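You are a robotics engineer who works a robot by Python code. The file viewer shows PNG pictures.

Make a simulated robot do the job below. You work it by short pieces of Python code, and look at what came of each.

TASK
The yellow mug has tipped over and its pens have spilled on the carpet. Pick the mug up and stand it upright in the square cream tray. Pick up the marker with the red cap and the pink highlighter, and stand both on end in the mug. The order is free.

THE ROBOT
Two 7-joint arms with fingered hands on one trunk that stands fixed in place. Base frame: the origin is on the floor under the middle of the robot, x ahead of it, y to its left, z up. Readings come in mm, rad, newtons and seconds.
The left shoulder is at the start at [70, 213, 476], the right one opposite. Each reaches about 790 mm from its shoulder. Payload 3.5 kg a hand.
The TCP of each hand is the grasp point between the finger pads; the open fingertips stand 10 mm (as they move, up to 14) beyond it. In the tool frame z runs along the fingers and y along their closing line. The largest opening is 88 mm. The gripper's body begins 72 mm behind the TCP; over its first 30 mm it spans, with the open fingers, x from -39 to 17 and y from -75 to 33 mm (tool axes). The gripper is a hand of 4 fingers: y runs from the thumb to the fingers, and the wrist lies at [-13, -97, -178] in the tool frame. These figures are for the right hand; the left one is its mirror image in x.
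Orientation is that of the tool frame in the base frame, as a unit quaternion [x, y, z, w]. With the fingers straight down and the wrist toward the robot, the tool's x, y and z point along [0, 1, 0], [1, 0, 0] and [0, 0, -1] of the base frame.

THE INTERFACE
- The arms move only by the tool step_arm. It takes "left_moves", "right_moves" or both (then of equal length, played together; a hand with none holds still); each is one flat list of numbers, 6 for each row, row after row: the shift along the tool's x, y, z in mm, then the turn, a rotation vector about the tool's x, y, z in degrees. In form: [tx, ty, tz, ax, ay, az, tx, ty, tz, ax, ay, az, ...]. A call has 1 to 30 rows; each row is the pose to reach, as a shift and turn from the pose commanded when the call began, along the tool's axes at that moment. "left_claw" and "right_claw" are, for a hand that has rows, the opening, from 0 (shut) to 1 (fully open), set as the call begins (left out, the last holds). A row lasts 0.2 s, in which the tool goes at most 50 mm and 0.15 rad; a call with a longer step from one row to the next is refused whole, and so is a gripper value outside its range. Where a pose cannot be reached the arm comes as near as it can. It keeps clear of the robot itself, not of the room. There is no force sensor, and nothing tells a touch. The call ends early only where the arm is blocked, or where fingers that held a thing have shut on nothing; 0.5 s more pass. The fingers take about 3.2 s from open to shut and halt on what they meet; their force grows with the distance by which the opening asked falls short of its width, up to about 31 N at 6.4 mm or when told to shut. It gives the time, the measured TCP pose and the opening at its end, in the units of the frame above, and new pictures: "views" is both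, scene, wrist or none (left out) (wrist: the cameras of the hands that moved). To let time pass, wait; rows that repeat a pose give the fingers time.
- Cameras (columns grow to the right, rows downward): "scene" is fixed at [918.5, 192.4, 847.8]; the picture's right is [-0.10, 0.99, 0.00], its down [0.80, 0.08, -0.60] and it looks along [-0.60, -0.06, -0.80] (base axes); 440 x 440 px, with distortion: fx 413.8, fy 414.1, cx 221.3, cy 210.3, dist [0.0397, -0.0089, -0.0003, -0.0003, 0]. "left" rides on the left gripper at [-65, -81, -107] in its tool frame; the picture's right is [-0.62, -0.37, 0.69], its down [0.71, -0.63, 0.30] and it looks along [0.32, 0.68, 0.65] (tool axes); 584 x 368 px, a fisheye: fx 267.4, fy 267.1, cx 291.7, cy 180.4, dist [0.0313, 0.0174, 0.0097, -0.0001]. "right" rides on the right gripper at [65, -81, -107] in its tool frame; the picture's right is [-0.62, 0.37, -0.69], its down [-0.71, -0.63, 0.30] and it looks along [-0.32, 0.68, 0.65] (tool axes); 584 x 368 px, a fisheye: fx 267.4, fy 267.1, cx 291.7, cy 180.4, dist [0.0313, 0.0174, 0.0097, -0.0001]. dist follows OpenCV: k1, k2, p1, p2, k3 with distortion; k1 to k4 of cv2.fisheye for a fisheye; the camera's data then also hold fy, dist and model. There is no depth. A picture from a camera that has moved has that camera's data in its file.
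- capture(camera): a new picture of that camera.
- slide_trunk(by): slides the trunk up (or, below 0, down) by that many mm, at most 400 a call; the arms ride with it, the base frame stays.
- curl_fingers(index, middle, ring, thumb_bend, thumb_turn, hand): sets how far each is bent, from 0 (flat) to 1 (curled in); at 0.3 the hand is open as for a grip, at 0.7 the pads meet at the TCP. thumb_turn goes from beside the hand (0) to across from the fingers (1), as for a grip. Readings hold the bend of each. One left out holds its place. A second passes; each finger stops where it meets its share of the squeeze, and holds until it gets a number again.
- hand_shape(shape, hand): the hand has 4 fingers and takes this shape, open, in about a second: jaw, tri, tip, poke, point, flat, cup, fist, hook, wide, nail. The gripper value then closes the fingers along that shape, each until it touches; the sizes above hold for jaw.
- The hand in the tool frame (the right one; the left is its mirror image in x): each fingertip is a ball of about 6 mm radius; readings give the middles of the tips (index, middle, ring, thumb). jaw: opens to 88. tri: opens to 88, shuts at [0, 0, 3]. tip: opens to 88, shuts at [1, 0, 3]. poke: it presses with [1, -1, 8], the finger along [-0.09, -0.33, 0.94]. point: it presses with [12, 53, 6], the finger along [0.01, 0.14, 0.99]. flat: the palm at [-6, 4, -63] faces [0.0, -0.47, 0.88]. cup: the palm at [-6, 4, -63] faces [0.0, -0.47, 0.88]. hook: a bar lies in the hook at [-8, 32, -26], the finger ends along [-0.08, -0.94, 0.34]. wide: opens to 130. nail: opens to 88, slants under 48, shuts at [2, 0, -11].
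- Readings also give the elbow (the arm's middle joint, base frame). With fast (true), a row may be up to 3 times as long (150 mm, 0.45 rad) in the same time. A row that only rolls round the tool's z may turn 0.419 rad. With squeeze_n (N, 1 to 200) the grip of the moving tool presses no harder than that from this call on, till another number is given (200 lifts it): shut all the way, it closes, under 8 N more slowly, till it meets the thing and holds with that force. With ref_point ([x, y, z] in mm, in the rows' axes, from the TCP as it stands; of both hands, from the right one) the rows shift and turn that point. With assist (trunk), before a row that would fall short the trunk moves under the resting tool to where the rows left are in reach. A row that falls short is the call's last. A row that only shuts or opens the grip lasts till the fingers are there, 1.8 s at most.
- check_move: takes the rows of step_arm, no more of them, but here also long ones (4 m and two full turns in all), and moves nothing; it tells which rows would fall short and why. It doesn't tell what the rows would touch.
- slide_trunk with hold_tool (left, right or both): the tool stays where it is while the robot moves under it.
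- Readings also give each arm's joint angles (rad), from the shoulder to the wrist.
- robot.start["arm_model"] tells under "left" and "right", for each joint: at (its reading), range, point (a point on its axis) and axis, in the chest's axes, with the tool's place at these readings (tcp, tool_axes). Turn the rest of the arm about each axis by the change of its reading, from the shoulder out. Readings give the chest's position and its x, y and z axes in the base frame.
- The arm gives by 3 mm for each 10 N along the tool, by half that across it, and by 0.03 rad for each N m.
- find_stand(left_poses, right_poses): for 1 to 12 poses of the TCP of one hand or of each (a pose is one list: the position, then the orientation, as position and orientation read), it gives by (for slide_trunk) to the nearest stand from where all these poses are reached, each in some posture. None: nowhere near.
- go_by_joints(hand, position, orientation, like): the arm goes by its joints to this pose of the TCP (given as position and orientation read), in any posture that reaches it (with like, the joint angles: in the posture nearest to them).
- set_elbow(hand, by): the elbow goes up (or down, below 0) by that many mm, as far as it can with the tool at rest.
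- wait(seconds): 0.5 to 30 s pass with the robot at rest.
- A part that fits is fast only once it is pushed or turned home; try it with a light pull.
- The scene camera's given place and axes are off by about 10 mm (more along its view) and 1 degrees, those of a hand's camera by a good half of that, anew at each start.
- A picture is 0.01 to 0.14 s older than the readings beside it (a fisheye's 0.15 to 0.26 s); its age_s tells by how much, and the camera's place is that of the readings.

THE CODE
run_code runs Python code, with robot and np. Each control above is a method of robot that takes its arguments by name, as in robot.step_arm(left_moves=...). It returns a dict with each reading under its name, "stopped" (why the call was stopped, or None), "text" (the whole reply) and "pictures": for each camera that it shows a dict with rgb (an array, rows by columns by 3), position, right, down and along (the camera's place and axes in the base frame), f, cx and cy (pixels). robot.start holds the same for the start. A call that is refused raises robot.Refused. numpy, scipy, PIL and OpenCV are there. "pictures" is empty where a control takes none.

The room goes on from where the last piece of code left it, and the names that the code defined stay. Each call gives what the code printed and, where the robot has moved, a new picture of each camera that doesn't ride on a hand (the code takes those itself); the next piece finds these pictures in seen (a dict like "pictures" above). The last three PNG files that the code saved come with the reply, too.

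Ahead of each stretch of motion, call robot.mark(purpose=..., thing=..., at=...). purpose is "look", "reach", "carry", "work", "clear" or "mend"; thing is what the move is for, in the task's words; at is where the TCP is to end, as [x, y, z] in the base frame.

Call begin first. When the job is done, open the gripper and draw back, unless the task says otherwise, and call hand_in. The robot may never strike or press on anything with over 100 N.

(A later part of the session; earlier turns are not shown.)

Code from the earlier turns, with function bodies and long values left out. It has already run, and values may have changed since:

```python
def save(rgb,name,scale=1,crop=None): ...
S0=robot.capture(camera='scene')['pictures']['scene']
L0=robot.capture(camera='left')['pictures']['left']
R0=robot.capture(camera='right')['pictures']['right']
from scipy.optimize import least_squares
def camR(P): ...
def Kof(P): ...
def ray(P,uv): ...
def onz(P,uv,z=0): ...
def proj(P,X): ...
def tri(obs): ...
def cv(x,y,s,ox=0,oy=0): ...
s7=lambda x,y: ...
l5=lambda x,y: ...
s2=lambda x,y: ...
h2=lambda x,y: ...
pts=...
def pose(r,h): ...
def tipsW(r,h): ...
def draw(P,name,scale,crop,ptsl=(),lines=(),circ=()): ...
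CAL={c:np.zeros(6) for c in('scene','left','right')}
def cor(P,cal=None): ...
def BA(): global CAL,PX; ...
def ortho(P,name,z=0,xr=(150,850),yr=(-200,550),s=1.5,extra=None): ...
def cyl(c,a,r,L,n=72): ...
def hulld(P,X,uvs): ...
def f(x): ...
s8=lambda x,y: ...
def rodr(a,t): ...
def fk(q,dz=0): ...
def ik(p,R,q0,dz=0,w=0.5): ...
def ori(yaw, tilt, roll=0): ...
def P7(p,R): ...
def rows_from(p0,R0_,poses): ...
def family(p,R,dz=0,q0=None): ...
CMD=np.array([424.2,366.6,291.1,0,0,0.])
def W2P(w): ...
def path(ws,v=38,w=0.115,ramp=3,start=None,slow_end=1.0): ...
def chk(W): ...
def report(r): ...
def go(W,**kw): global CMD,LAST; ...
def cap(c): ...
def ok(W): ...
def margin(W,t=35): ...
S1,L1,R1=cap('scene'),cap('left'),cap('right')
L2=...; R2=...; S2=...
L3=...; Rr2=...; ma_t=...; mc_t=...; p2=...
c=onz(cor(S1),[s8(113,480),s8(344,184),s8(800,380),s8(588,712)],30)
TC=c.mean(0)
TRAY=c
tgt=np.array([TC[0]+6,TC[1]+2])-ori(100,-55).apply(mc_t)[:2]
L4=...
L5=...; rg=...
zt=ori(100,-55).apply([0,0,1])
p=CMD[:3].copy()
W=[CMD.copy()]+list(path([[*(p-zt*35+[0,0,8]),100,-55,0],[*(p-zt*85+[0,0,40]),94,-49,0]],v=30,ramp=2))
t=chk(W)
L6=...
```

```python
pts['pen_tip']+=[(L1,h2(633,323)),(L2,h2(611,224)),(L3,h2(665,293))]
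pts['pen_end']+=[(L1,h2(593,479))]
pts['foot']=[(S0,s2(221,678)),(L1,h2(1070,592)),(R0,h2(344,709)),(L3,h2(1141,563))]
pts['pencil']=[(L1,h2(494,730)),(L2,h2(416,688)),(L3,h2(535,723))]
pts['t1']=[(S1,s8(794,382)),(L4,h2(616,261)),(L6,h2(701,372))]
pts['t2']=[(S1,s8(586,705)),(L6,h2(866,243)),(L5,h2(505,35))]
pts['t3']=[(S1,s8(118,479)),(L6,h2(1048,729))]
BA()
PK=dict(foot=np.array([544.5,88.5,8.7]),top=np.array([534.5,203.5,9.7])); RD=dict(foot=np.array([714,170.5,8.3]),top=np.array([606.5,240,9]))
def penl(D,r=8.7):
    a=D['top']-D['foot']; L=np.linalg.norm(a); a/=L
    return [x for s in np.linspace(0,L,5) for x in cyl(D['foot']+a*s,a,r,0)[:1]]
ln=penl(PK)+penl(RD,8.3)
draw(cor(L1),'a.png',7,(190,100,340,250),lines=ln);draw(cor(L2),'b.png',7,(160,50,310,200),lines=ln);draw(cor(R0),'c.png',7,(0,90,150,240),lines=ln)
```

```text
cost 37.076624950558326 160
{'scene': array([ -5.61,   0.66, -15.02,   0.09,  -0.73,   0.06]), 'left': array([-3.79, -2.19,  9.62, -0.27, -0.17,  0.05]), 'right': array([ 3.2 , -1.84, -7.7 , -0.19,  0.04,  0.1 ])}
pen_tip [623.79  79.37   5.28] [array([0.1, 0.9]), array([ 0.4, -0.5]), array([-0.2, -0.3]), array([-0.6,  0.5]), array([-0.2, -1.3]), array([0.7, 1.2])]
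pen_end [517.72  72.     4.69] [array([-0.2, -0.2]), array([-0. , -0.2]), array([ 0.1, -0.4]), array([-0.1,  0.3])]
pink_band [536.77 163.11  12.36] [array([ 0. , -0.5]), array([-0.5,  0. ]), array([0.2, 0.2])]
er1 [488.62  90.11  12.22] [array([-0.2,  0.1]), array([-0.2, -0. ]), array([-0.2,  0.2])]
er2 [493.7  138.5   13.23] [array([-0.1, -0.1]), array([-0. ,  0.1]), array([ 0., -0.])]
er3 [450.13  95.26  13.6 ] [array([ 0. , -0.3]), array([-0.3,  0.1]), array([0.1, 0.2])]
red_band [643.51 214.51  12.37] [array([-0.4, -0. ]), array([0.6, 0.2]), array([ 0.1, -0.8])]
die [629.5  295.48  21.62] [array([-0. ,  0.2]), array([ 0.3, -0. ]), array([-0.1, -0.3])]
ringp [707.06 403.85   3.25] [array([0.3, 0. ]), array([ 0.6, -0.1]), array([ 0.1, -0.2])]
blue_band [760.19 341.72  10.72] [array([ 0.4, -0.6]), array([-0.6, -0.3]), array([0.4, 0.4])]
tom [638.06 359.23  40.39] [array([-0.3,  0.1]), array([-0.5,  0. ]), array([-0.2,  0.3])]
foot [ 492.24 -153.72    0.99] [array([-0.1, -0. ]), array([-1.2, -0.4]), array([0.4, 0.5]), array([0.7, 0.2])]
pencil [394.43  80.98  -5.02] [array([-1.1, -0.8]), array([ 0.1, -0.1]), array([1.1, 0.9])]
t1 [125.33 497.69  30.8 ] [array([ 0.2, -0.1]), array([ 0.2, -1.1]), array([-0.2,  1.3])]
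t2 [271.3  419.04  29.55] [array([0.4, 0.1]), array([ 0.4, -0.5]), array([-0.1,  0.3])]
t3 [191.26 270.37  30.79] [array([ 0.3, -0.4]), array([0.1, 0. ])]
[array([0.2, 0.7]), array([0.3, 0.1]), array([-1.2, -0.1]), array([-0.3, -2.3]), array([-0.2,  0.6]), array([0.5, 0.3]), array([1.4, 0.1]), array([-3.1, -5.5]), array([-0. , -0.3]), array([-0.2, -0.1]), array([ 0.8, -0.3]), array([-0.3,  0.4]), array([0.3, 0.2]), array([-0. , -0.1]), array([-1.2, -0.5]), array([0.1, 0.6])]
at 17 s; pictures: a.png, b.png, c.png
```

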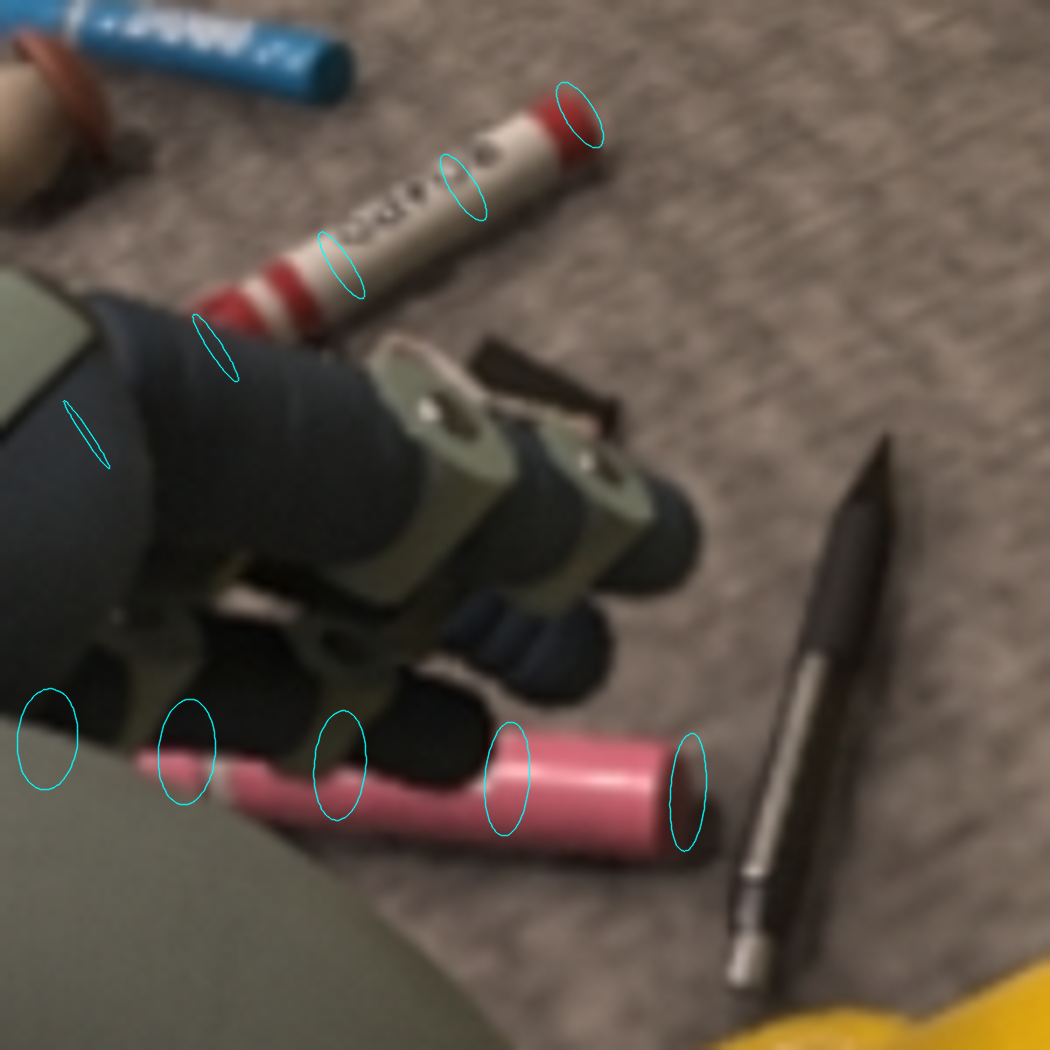

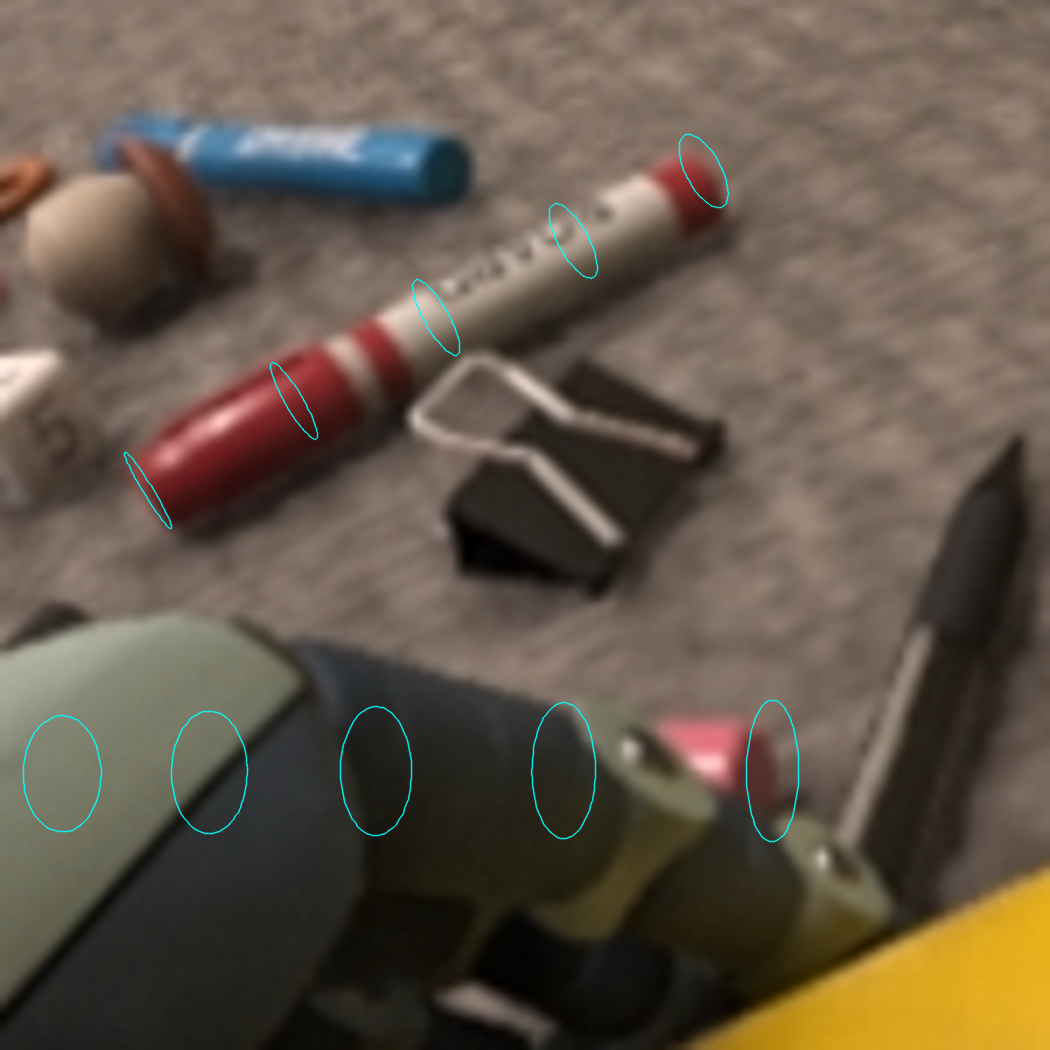

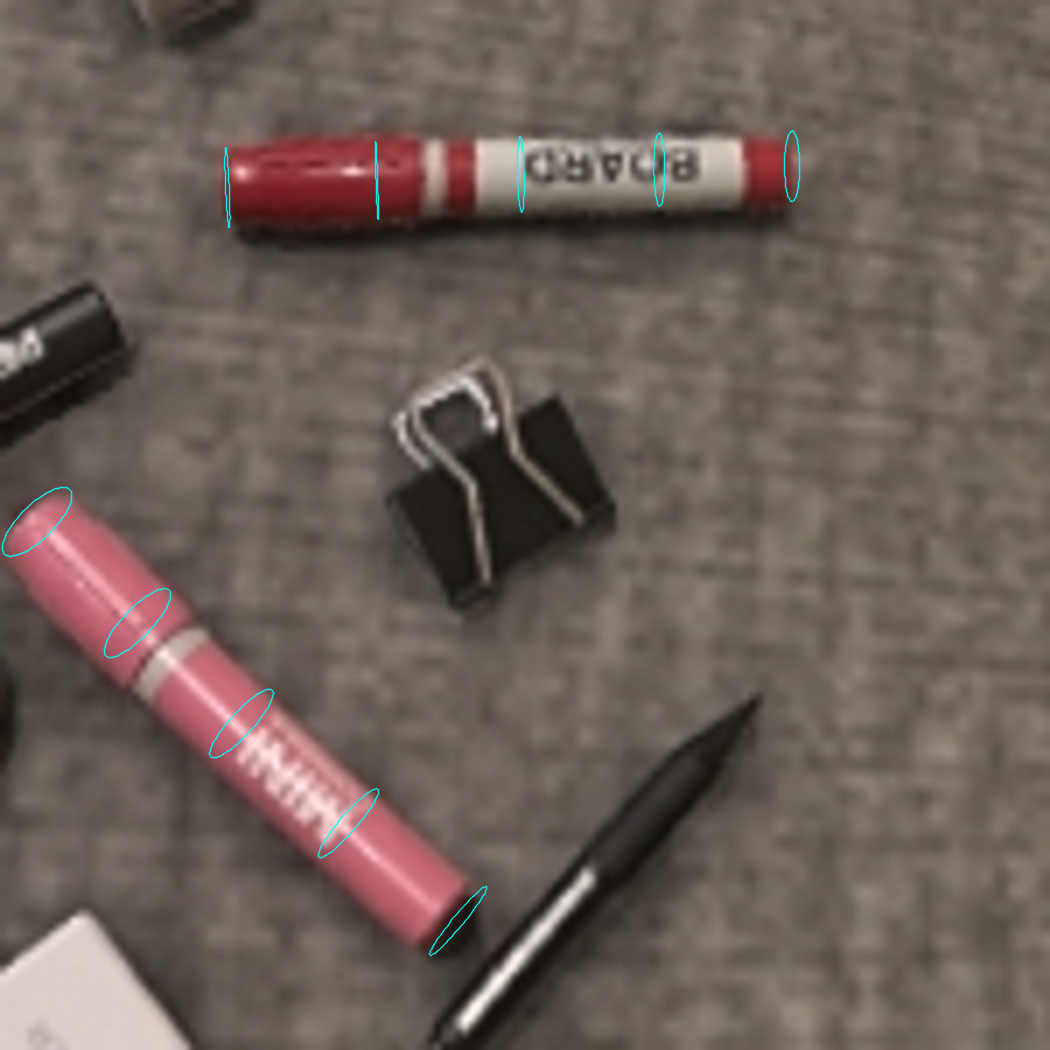

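```python
del pts['pencil']
import io,contextlib
with contextlib.redirect_stdout(io.StringIO()): BA()
print(CAL)
PK=dict(foot=np.array([543.7,90.5,8.7]),top=np.array([533.7,203.5,10.2])); RD=dict(foot=np.array([712,171.5,8.5]),top=np.array([606.5,240.5,10]))
def axis(D): a=D['top']-D['foot']; return a/np.linalg.norm(a)
ap=axis(PK); yawp=np.degrees(np.arctan2(ap[1],ap[0]))-90; Gp=PK['foot']+ap*81; print(yawp,Gp)
W=path([[400,295,135,50,-15,0],[515,190,95,11,15,0],[Gp[0],Gp[1]+2,48,yawp,20,0]]); t=chk(list(W)+[[Gp[0],Gp[1],14,yawp,20,0]]); print(len(W),t)
if t.startswith('every'):
    robot.mark(purpose='reach',thing='pink highlighter',at=[float(Gp[0]),float(Gp[1]),15.])
    r7=go(W,left_claw=0.34)
    S7,L7,R7=cap('scene'),cap('left'),cap('right')
    tc=[(t,6) for t in tipsW(r7,'left')]; ln=penl(PK)
    draw(cor(L7),'l.png',4,(150,100,450,368),lines=ln,circ=tc); draw(cor(R7),'r.png',7,(0,130,140,270),lines=ln,circ=tc); draw(cor(S7),'s.png',8,(160,220,290,350),lines=ln,circ=tc)
```

```text
{'scene': array([ -5.67,   0.72, -15.02,   0.09,  -0.74,   0.06]), 'left': array([-3.8 , -2.09,  9.73, -0.28, -0.18,  0.06]), 'right': array([ 3.21, -1.84, -7.64, -0.19,  0.05,  0.1 ])}
5.057248532559129 [536.56 171.18   9.77]
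20 every row is in reach
left fingertips at the last pose, as now bent (base frame): [[585.0, 170.0, 13.0], [584.0, 184.0, 8.0], [584.0, 197.0, 7.0], [486.0, 167.0, 14.0]]
stopped None t 22.0 pos [535.3 174.   47.9] err [-1.26  0.82 -0.1 ] rot err [0.02 0.01 0.13] width 27.7
tips [[-4.2, 20.7, 4.0], [9.4, 21.6, 3.3], [22.7, 22.3, 0.1], [0.6, -21.1, 4.0]] bend [0.56, 0.56, 0.56, 0.58, 1.0]
tipsW [[556.4, 170.6, 45.6], [556.1, 183.6, 41.6], [555.6, 197.2, 40.0], [514.4, 171.3, 43.9]]
q [1.723, 0.328, 0.199, 1.621, -0.223, 0.469, -0.206] elbow [353.1, 303.6, 490.4] chest [0.7, 0.7, 473.3] right [583.4, -38.5, 307.3]
at 22 s; pictures: scene, l.png, r.png, s.png
```

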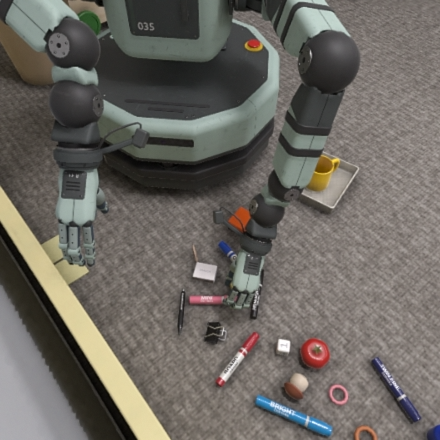

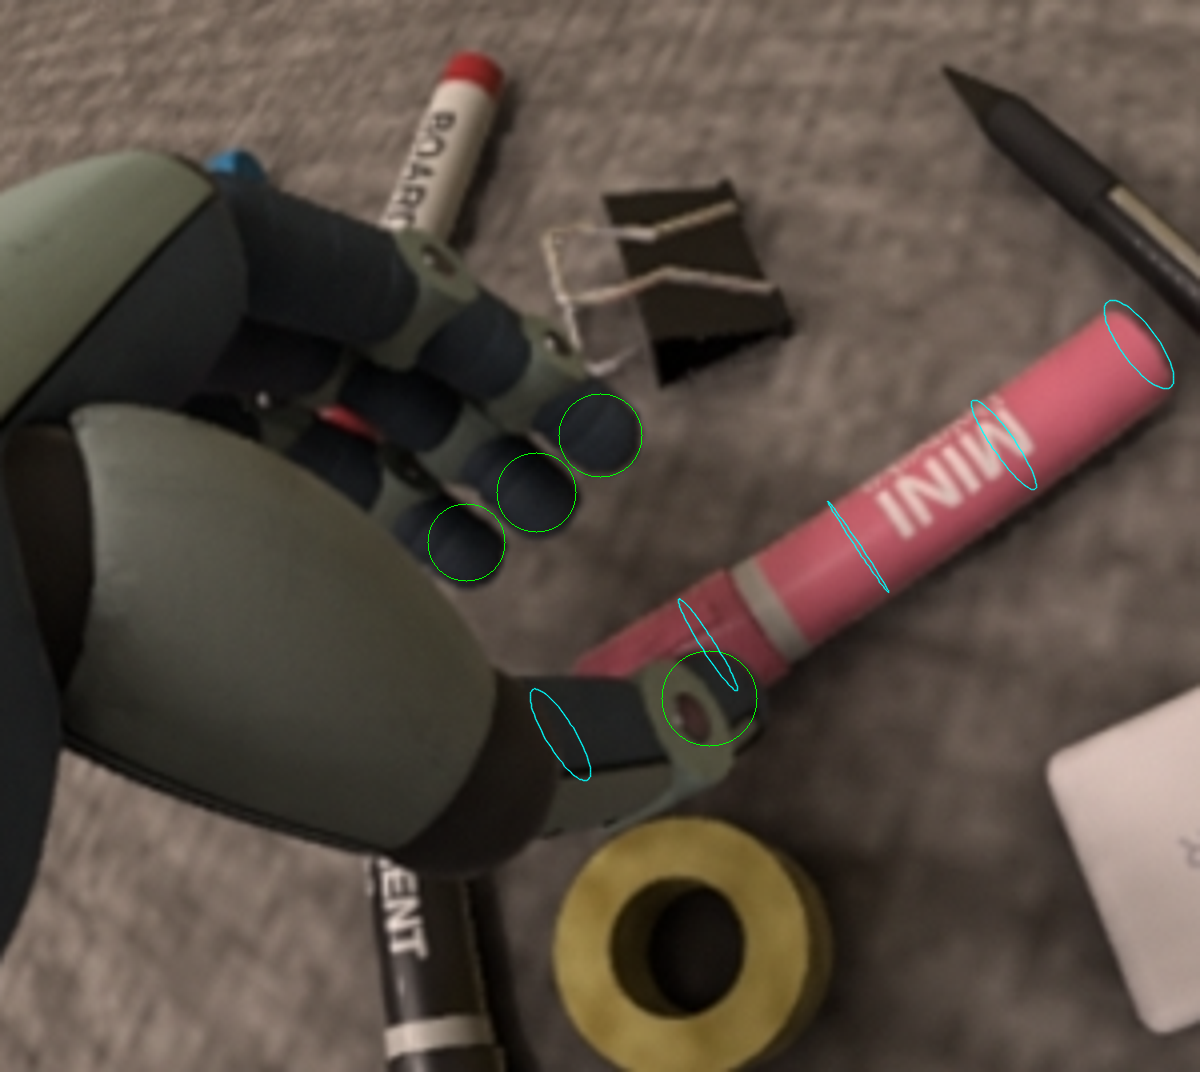

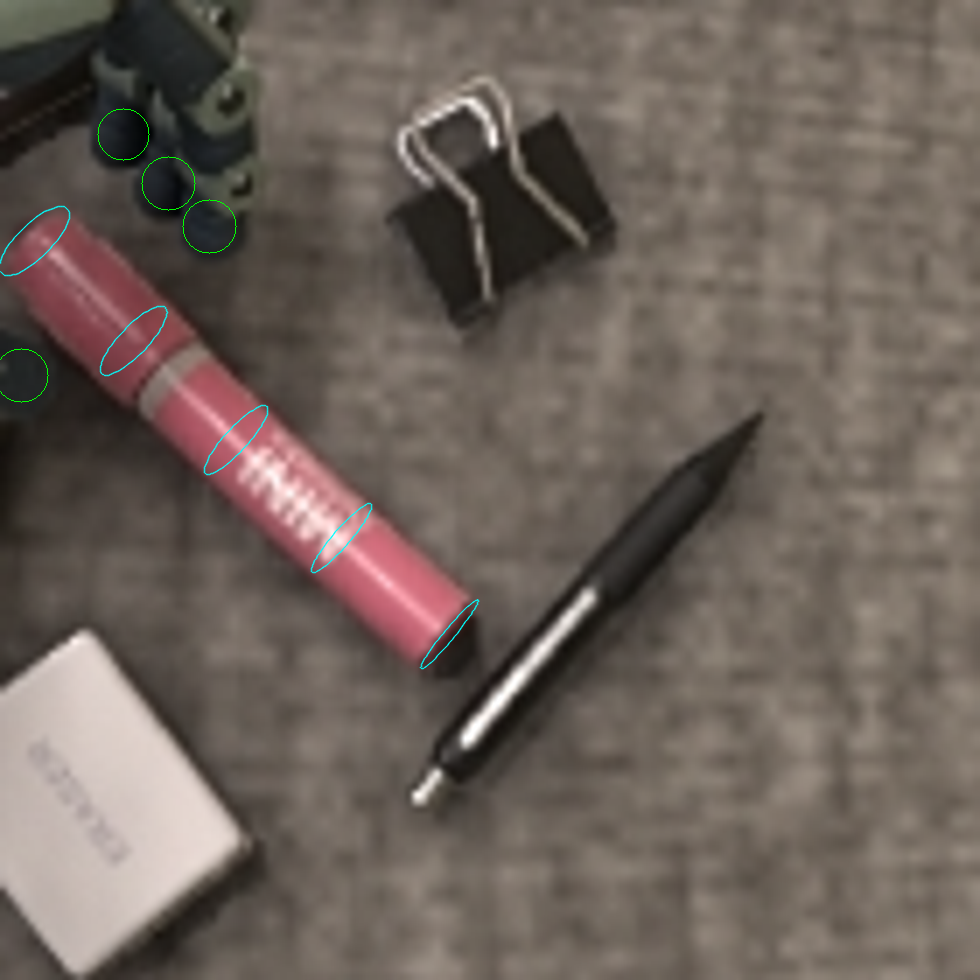

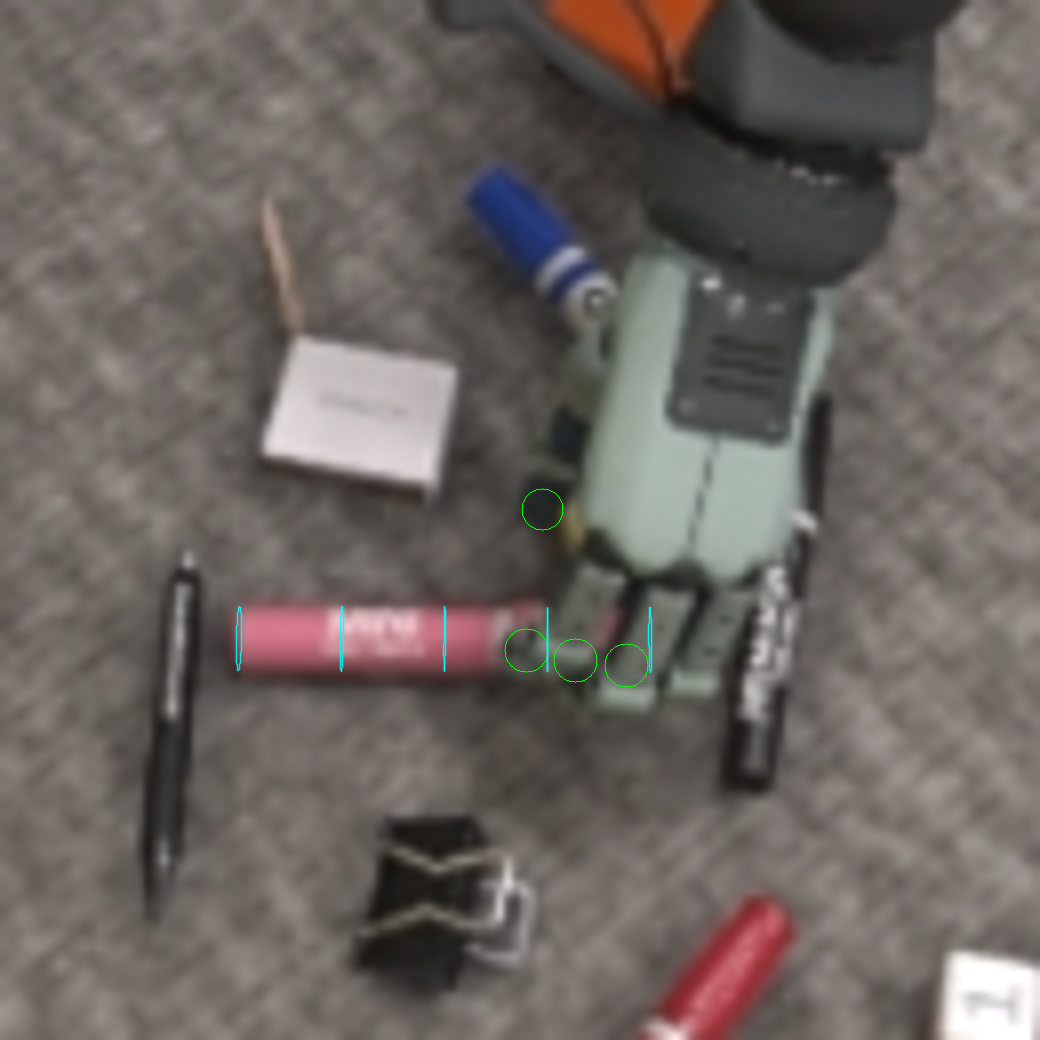

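```python
l4=lambda x,y:cv(x,y,4,150,100)
X,e=tri([(cor(L7),l4(681,945)),(cor(S0),s7(762,577)),(cor(L0),l5(539,676))]); print('tape top',X,e)
print(np.linalg.norm(onz(cor(L7),[l4(553,945),l4(810,940),l4(685,817)],X[2])-X,axis=1))
p7,Rr7=pose(r7,'left')
def ontool(P,r,uv,x):
    p,R=pose(r,'left'); o=R.inv().apply(cor(P)['position']-p); d=R.inv().apply(ray(cor(P),uv)[0]); return o+d*(x-o[0])/d[0]
for x in(-7,-9,-11): 
    t=ontool(L7,r7,l4(690,718),x); print(t, np.array([536.5,170.5,14.5])+Rr7.apply(t+[16,0,0]))
print('idx dip',Rr7.inv().apply(tri([(cor(L7),l4(557,346)),(cor(R7),cv(241,185,7,0,130))])[0]-p7),'pip',Rr7.inv().apply(tri([(cor(L7),l4(437,260)),(cor(R7),cv(230,98,7,0,130))])[0]-p7))
print('thumb pin',Rr2.inv().apply(tri([(cor(L2),h2(667,599)),(cor(R2),cv(322,712,6,0,220)),(cor(S2),cv(310,328,8,120,200))])[0]-p2))
print(onz(cor(L7),[l4(770,608),l4(1135,355)],9.3))
```

```text
tape top [493.62 195.51  13.71] [array([-0.2, -0.2]), array([0., 0.]), array([0.1, 0. ])]
[20.14 18.84 18.86]
[ -7.   -30.24 -14.74] [505.17 181.21  25.29]
[ -9.   -31.77 -18.04] [503.71 180.32  29.07]
[-11.   -33.31 -21.34] [502.25 179.43  32.85]
idx dip [-11.31  27.44  -7.33] pip [-13.58  32.05 -28.87]
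thumb pin [ -6.32 -41.54 -14.92]
[[536.83 163.83   9.3 ]
 [542.06  92.3    9.3 ]]
at 22 s; pictures: none, as the robot has not moved
```

```python
W=path([[536.8,170.7,14.7,yawp,20,0]],v=14,ramp=2,slow_end=1.5); print(W[:,2])
r=go(W)
if not r['stopped'] and abs(r['left_position'][2]-14.7)<1.8:
    r8=go([CMD],left_claw=0.0,squeeze_n=15)
    S8,L8,R8=cap('scene'),cap('left'),cap('right')
    tc=[(t,6) for t in tipsW(r8,'left')]
    draw(cor(L8),'l.png',4,(200,100,500,368),lines=ln,circ=tc); draw(cor(R8),'r.png',7,(0,130,140,270),lines=ln,circ=tc)
```

```text
[41.34 28.02 19.14 14.7 ]
stopped None t 23.2 pos [536.7 170.8  15.5] err [-0.1  0.1  0.8] rot err [0.02 0.01 0.13] width 27.7
tips [[-4.2, 20.7, 4.0], [9.4, 21.6, 3.3], [22.7, 22.3, 0.1], [0.6, -21.1, 4.0]] bend [0.56, 0.56, 0.56, 0.58, 1.0]
tipsW [[557.8, 167.4, 13.2], [557.5, 180.4, 9.2], [557.0, 194.0, 7.6], [515.8, 168.1, 11.5]]
q [1.609, 0.302, 0.211, 1.508, -0.244, 0.468, -0.201] elbow [352.4, 293.9, 456.2] chest [0.8, 0.7, 473.3] right [583.4, -38.5, 307.2]
stopped None t 24.7 pos [536.9 171.9  14.4] err [ 0.1  1.2 -0.3] rot err [ 0.04 -0.    0.04] width 12.7
tips [[-5.9, 12.1, 3.2], [9.5, 13.3, 2.2], [23.1, 10.5, 1.6], [-0.1, -12.1, 2.1]] bend [0.64, 0.64, 0.66, 0.64, 1.0]
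tipsW [[549.5, 166.4, 13.4], [549.4, 181.2, 9.1], [545.5, 193.9, 5.0], [524.9, 170.0, 12.5]]
q [1.609, 0.304, 0.209, 1.506, -0.246, 0.466, -0.202] elbow [352.4, 293.9, 456.2] chest [0.6, 0.7, 473.3] right [583.4, -38.6, 307.3]
at 25 s; pictures: scene, l.png, r.png
```

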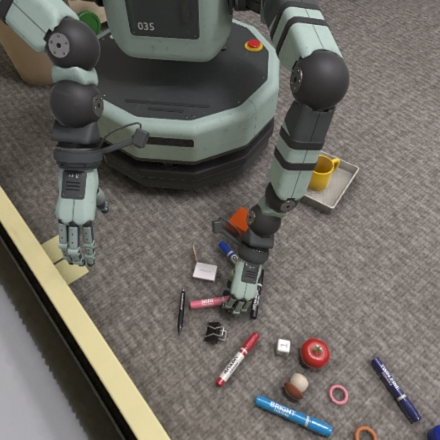

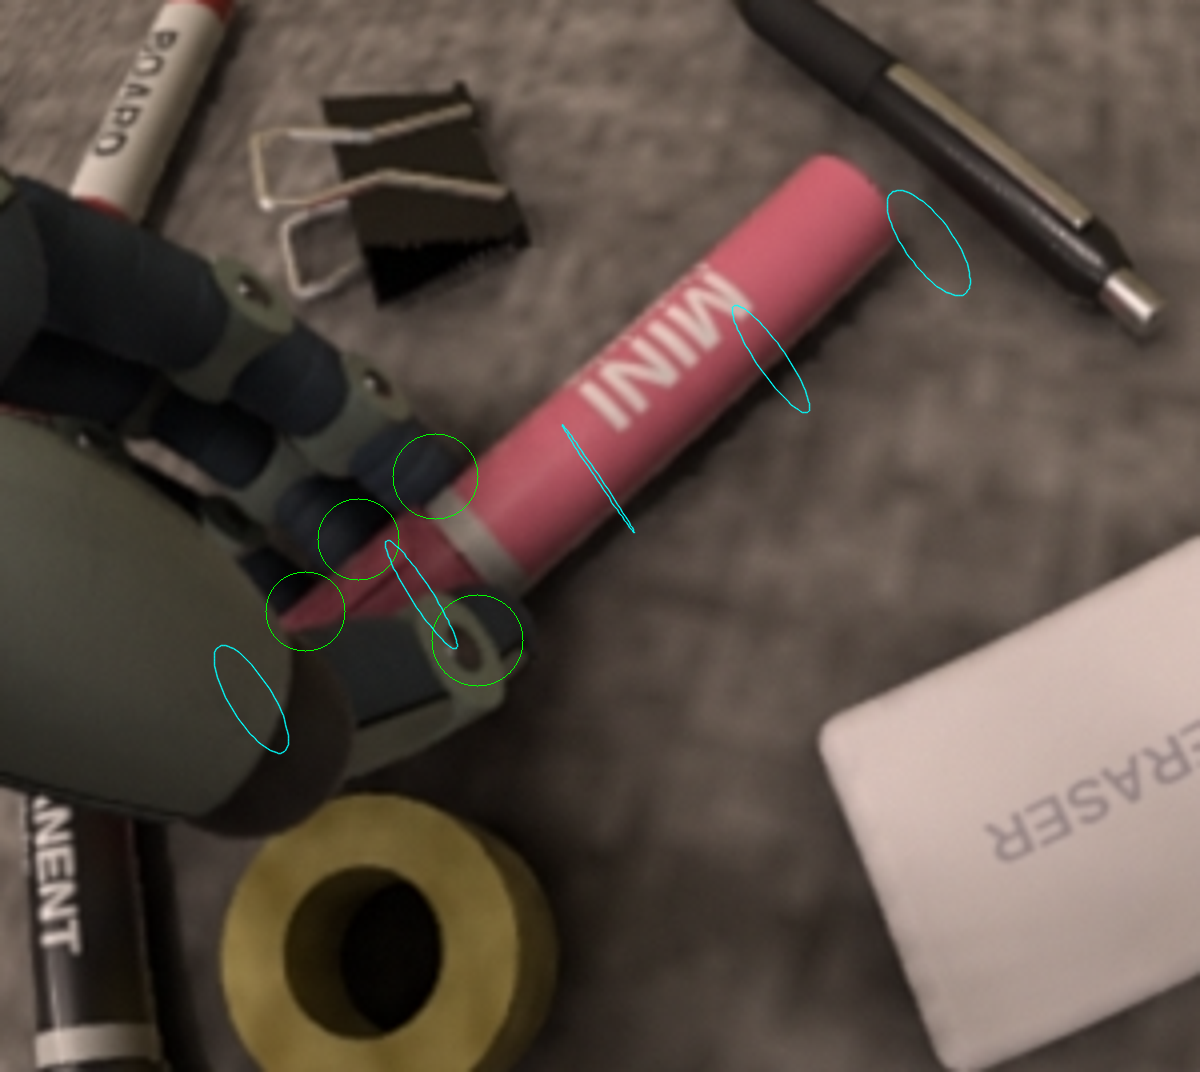

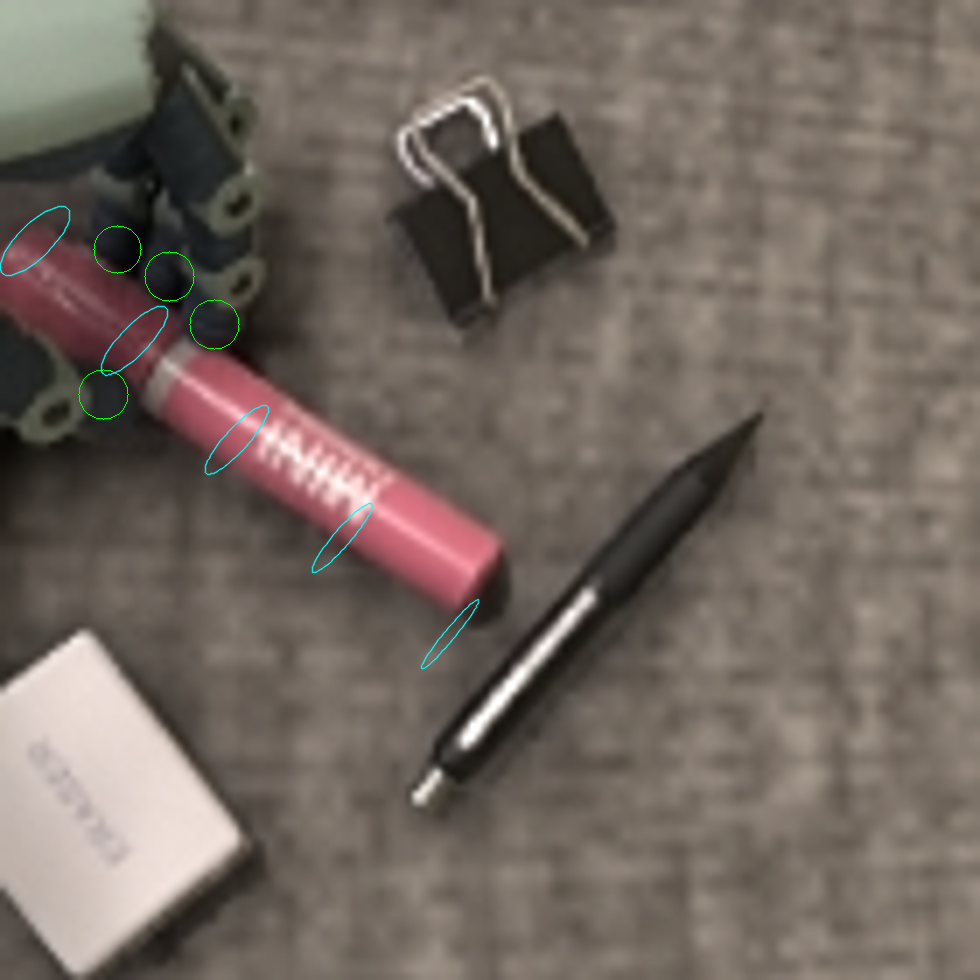

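```python
robot.mark(purpose='carry',thing='pink highlighter',at=[160.,385.,92.])
W=path([[536,171,45,yawp,19,0],[530,176,80,yawp+3,15,0]],v=20,ramp=2.5); print(len(W))
r9=go(W)
S9,L9,R9=cap('scene'),cap('left'),cap('right')
tc=[(t,6) for t in tipsW(r9,'left')]
draw(cor(L9),'l.png',4,(200,100,500,368),circ=tc); draw(cor(R9),'r.png',7,(0,100,140,240),circ=tc); draw(cor(S9),'s.png',8,(160,220,290,350),circ=tc)
```

```text
5
stopped stopped in row 5 (left hand): the held thing left the tool; the commanded pose is now the measured one t 26.0 pos [529.7 176.4  79.1] err [-0.3  0.4 -0.9] rot err [-0.31  0.02 -0.3 ] width 0.0
tips [[-5.2, 5.4, 3.1], [9.2, 5.3, 2.5], [23.0, 3.1, -0.1], [0.1, -4.9, 3.2]] bend [0.7, 0.7, 0.71, 0.7, 1.0]
tipsW [[535.8, 171.3, 77.5], [533.8, 185.3, 74.3], [529.8, 198.8, 73.1], [524.9, 175.0, 76.0]]
q [1.852, 0.295, 0.222, 1.756, -0.033, 0.525, -0.101] elbow [350.0, 293.1, 527.5] chest [0.7, 0.7, 473.3] right [583.5, -38.6, 307.2]
clock: 26.0
left_position: [529.7, 176.4, 79.1]
left_orientation: [0.652, 0.747, -0.088, 0.1]
left_width: 0.0
left_shape: jaw
left_bend: [0.7, 0.7, 0.71, 0.7, 1.0]
left_fingertips: [[-5.2, 5.4, 3.1], [9.2, 5.3, 2.5], [23.0, 3.1, -0.1], [0.1, -4.9, 3.2]]
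left_joint angles: [1.852, 0.295, 0.222, 1.756, -0.033, 0.525, -0.101]
left_elbow: [350.0, 293.1, 527.5]
right_position: [583.5, -38.6, 307.2]
right_orientation: [0.707, 0.707, -0.001, 0.001]
right_width: 87.5
right_shape: jaw
right_bend: [0.3, 0.3, 0.3, 0.3, 0.97]
right_fingertips: [[5.0, 48.7, 1.8], [-9.3, 49.9, 2.6], [-22.5, 49.8, -0.2], [-0.2, -49.8, 1.2]]
right_joint angles: [2.154, 0.124, 0.951, 1.545, 0.944, 0.049, -0.145]
right_elbow: [324.8, -226.5, 626.3]
left joints allow a turn about the tool's z of: [2.793, -1.92]
trunk travel left (down, up): [-37.0, 803.0]
chest position: [0.7, 0.7, 473.3]
chest axes: [[1.0, 0.0, -0.0036], [0.0, 1.0, -0.0006], [0.0036, 0.0006, 1.0]]
stopped in row 5 (left hand): the held thing left the tool; the commanded pose is now the measured one
at 26 s; pictures: scene, l.png, r.png, s.png
```

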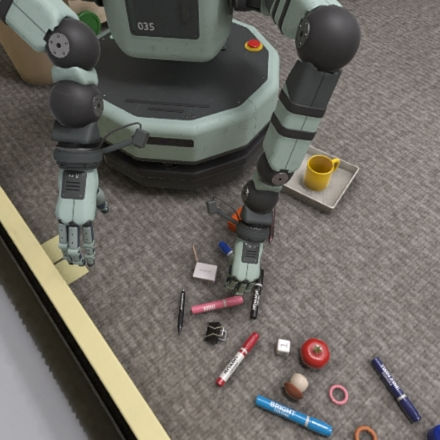

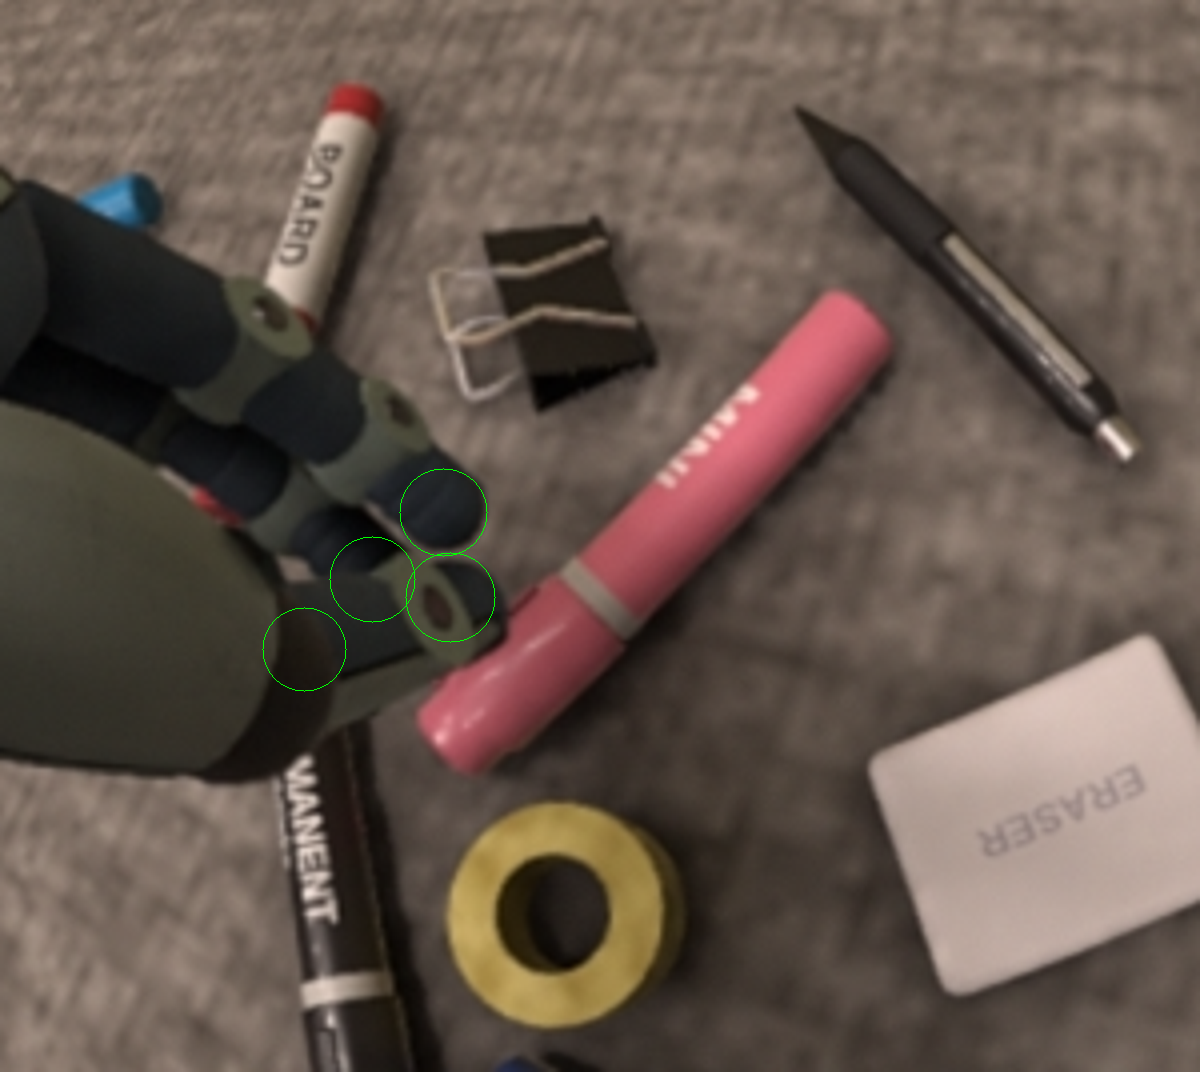

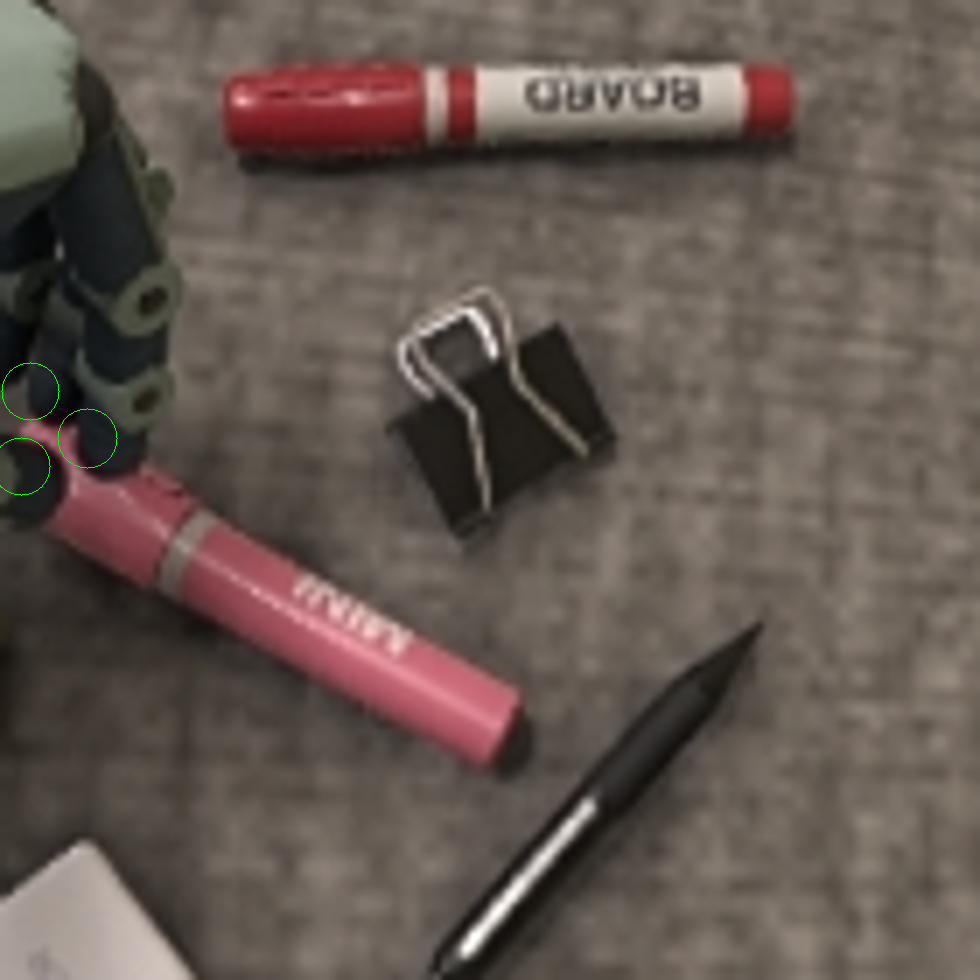

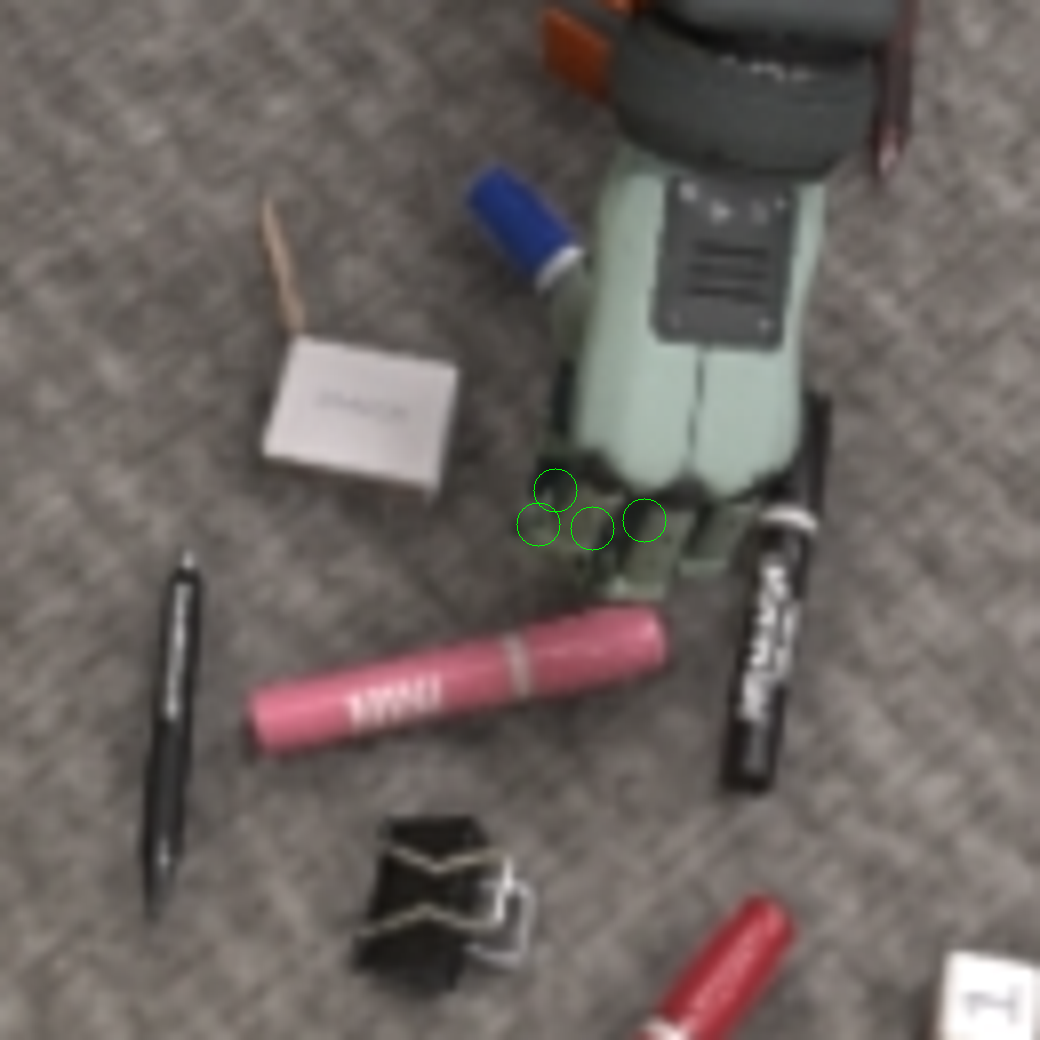

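```python
l4b=lambda x,y:cv(x,y,4,200,100); r7c=lambda x,y:cv(x,y,7,0,100); s8c=lambda x,y:cv(x,y,8,160,220)
print('L',onz(cor(L9),[l4b(864,318),l4b(600,598),l4b(440,744)],9.4))
print('R',onz(cor(R9),[r7c(506,733),r7c(184,552)],9.2))
print('S',onz(cor(S9),[s8c(254,720),s8c(519,665),s8c(666,633)],9.4))
def W_of(r):
    p,R=pose(r,'left'); s=least_squares(lambda a:(ori(*a).inv()*R).as_rotvec(),CMD[3:]); return np.r_[p,s.x]
CMD=W_of(r9); print(CMD)
robot.mark(purpose='mend',thing='pink highlighter',at=[541.,178.,12.])
r10=robot.hand_shape(shape='tri',hand='left'); report(r10)
L10=cap('left'); draw(cor(L10),'l.png',2,(0,0,584,368),circ=[(t,6) for t in tipsW(r10,'left')])
```

```text
L [[566.39  99.2    9.4 ]
 [543.65 169.59   9.4 ]
 [531.77 209.41   9.4 ]]
R [[567.1   98.46   9.2 ]
 [543.4  168.74   9.2 ]]
S [[567.24  98.08   9.4 ]
 [544.43 168.25   9.4 ]
 [531.04 207.87   9.4 ]]
[529.7  176.4   79.1    7.76  15.3    0.06]
stopped None t 26.9 pos [529.8 176.5  78.7] err [ 0.1  0.1 -0.4] rot err [ 0.08 -0.09 -0.06] width 82.2
tips [[-7.0, 46.7, 4.0], [8.0, 46.6, 4.3], [20.4, -7.4, -44.4], [0.3, -47.2, 1.7]] bend [0.33, 0.32, 0.94, 0.34, 0.98]
tipsW [[577.1, 175.0, 76.7], [575.1, 189.3, 72.5], [518.2, 206.6, 116.2], [483.0, 170.0, 77.0]]
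q [1.852, 0.295, 0.222, 1.754, -0.033, 0.524, -0.101] elbow [350.0, 293.1, 527.5] chest [0.8, 0.7, 473.3] right [583.5, -38.6, 307.2]
at 27 s; pictures: scene, l.png
```

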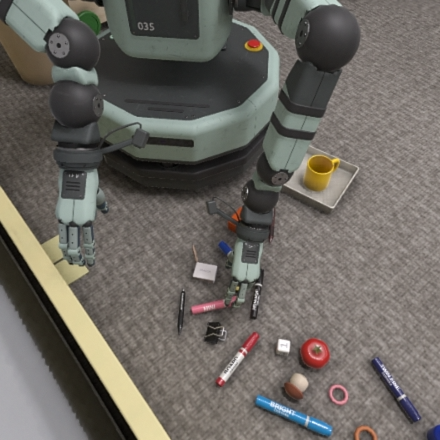

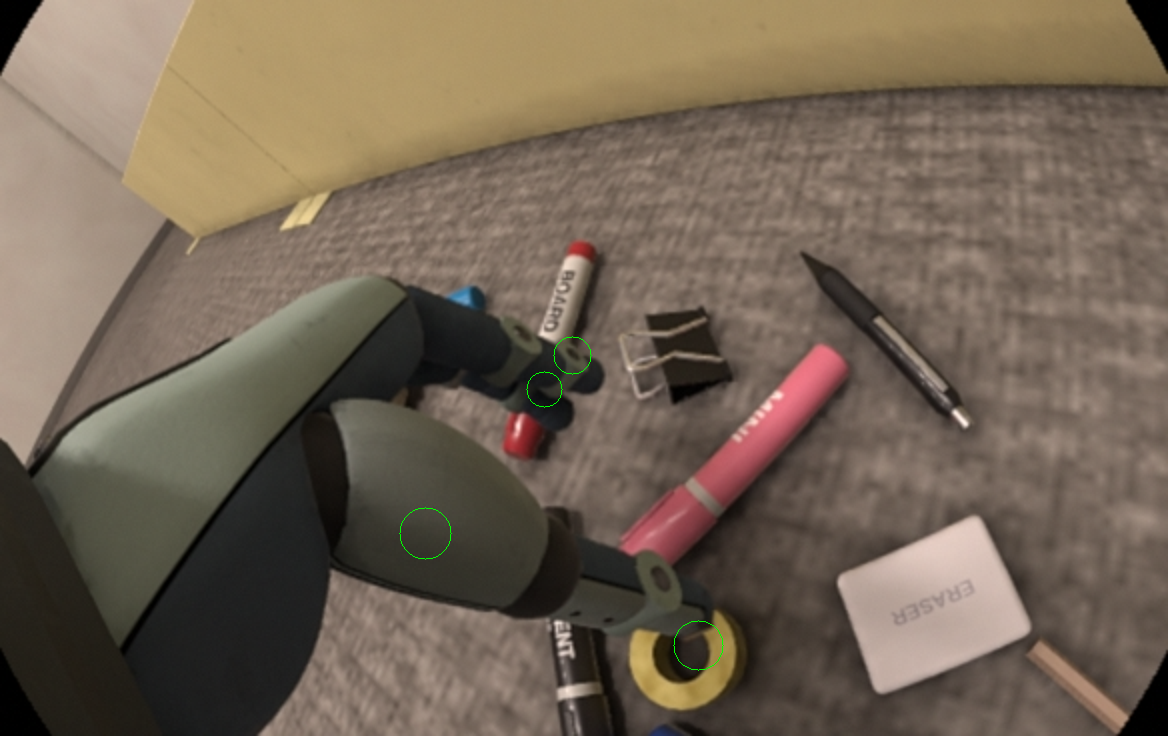

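```python
PK=dict(foot=np.array([566.9,98.6,8.7]),top=np.array([531.2,206.5,10.2]))
ap=axis(PK); yawp=np.degrees(np.arctan2(ap[1],ap[0]))-90; Gp=PK['foot']+ap*86; print(yawp,Gp)
W=path([[Gp[0],Gp[1]+.5,42,yawp,12,0]],v=5,w=.03,ramp=2); print(len(W))
r11=go(W,left_claw=0.36)
S11,L11,R11=cap('scene'),cap('left'),cap('right')
tc=[(t,6) for t in tipsW(r11,'left')]; ln=penl(PK)
draw(cor(L11),'l.png',4,(200,100,500,368),lines=ln,circ=tc); draw(cor(R11),'r.png',7,(0,130,140,270),lines=ln,circ=tc)
```

```text
18.30741251822714 [539.89 180.24   9.83]
9
stopped None t 29.1 pos [540.7 179.5  42.3] err [ 0.81 -1.24  0.3 ] rot err [ 0.01 -0.04 -0.06] width 32.0
tips [[-6.8, 21.9, 3.3], [7.1, 22.8, 3.0], [20.6, -6.0, -45.1], [-0.2, -23.1, 2.5]] bend [0.55, 0.56, 0.95, 0.55, 1.0]
tipsW [[563.8, 179.4, 40.5], [560.4, 192.6, 37.9], [525.7, 205.7, 82.1], [519.0, 171.6, 39.9]]
q [1.723, 0.225, 0.325, 1.63, 0.237, 0.572, 0.15] elbow [358.0, 270.0, 489.4] chest [0.8, 0.6, 473.3] right [583.5, -38.6, 307.2]
at 29 s; pictures: scene, l.png, r.png
```

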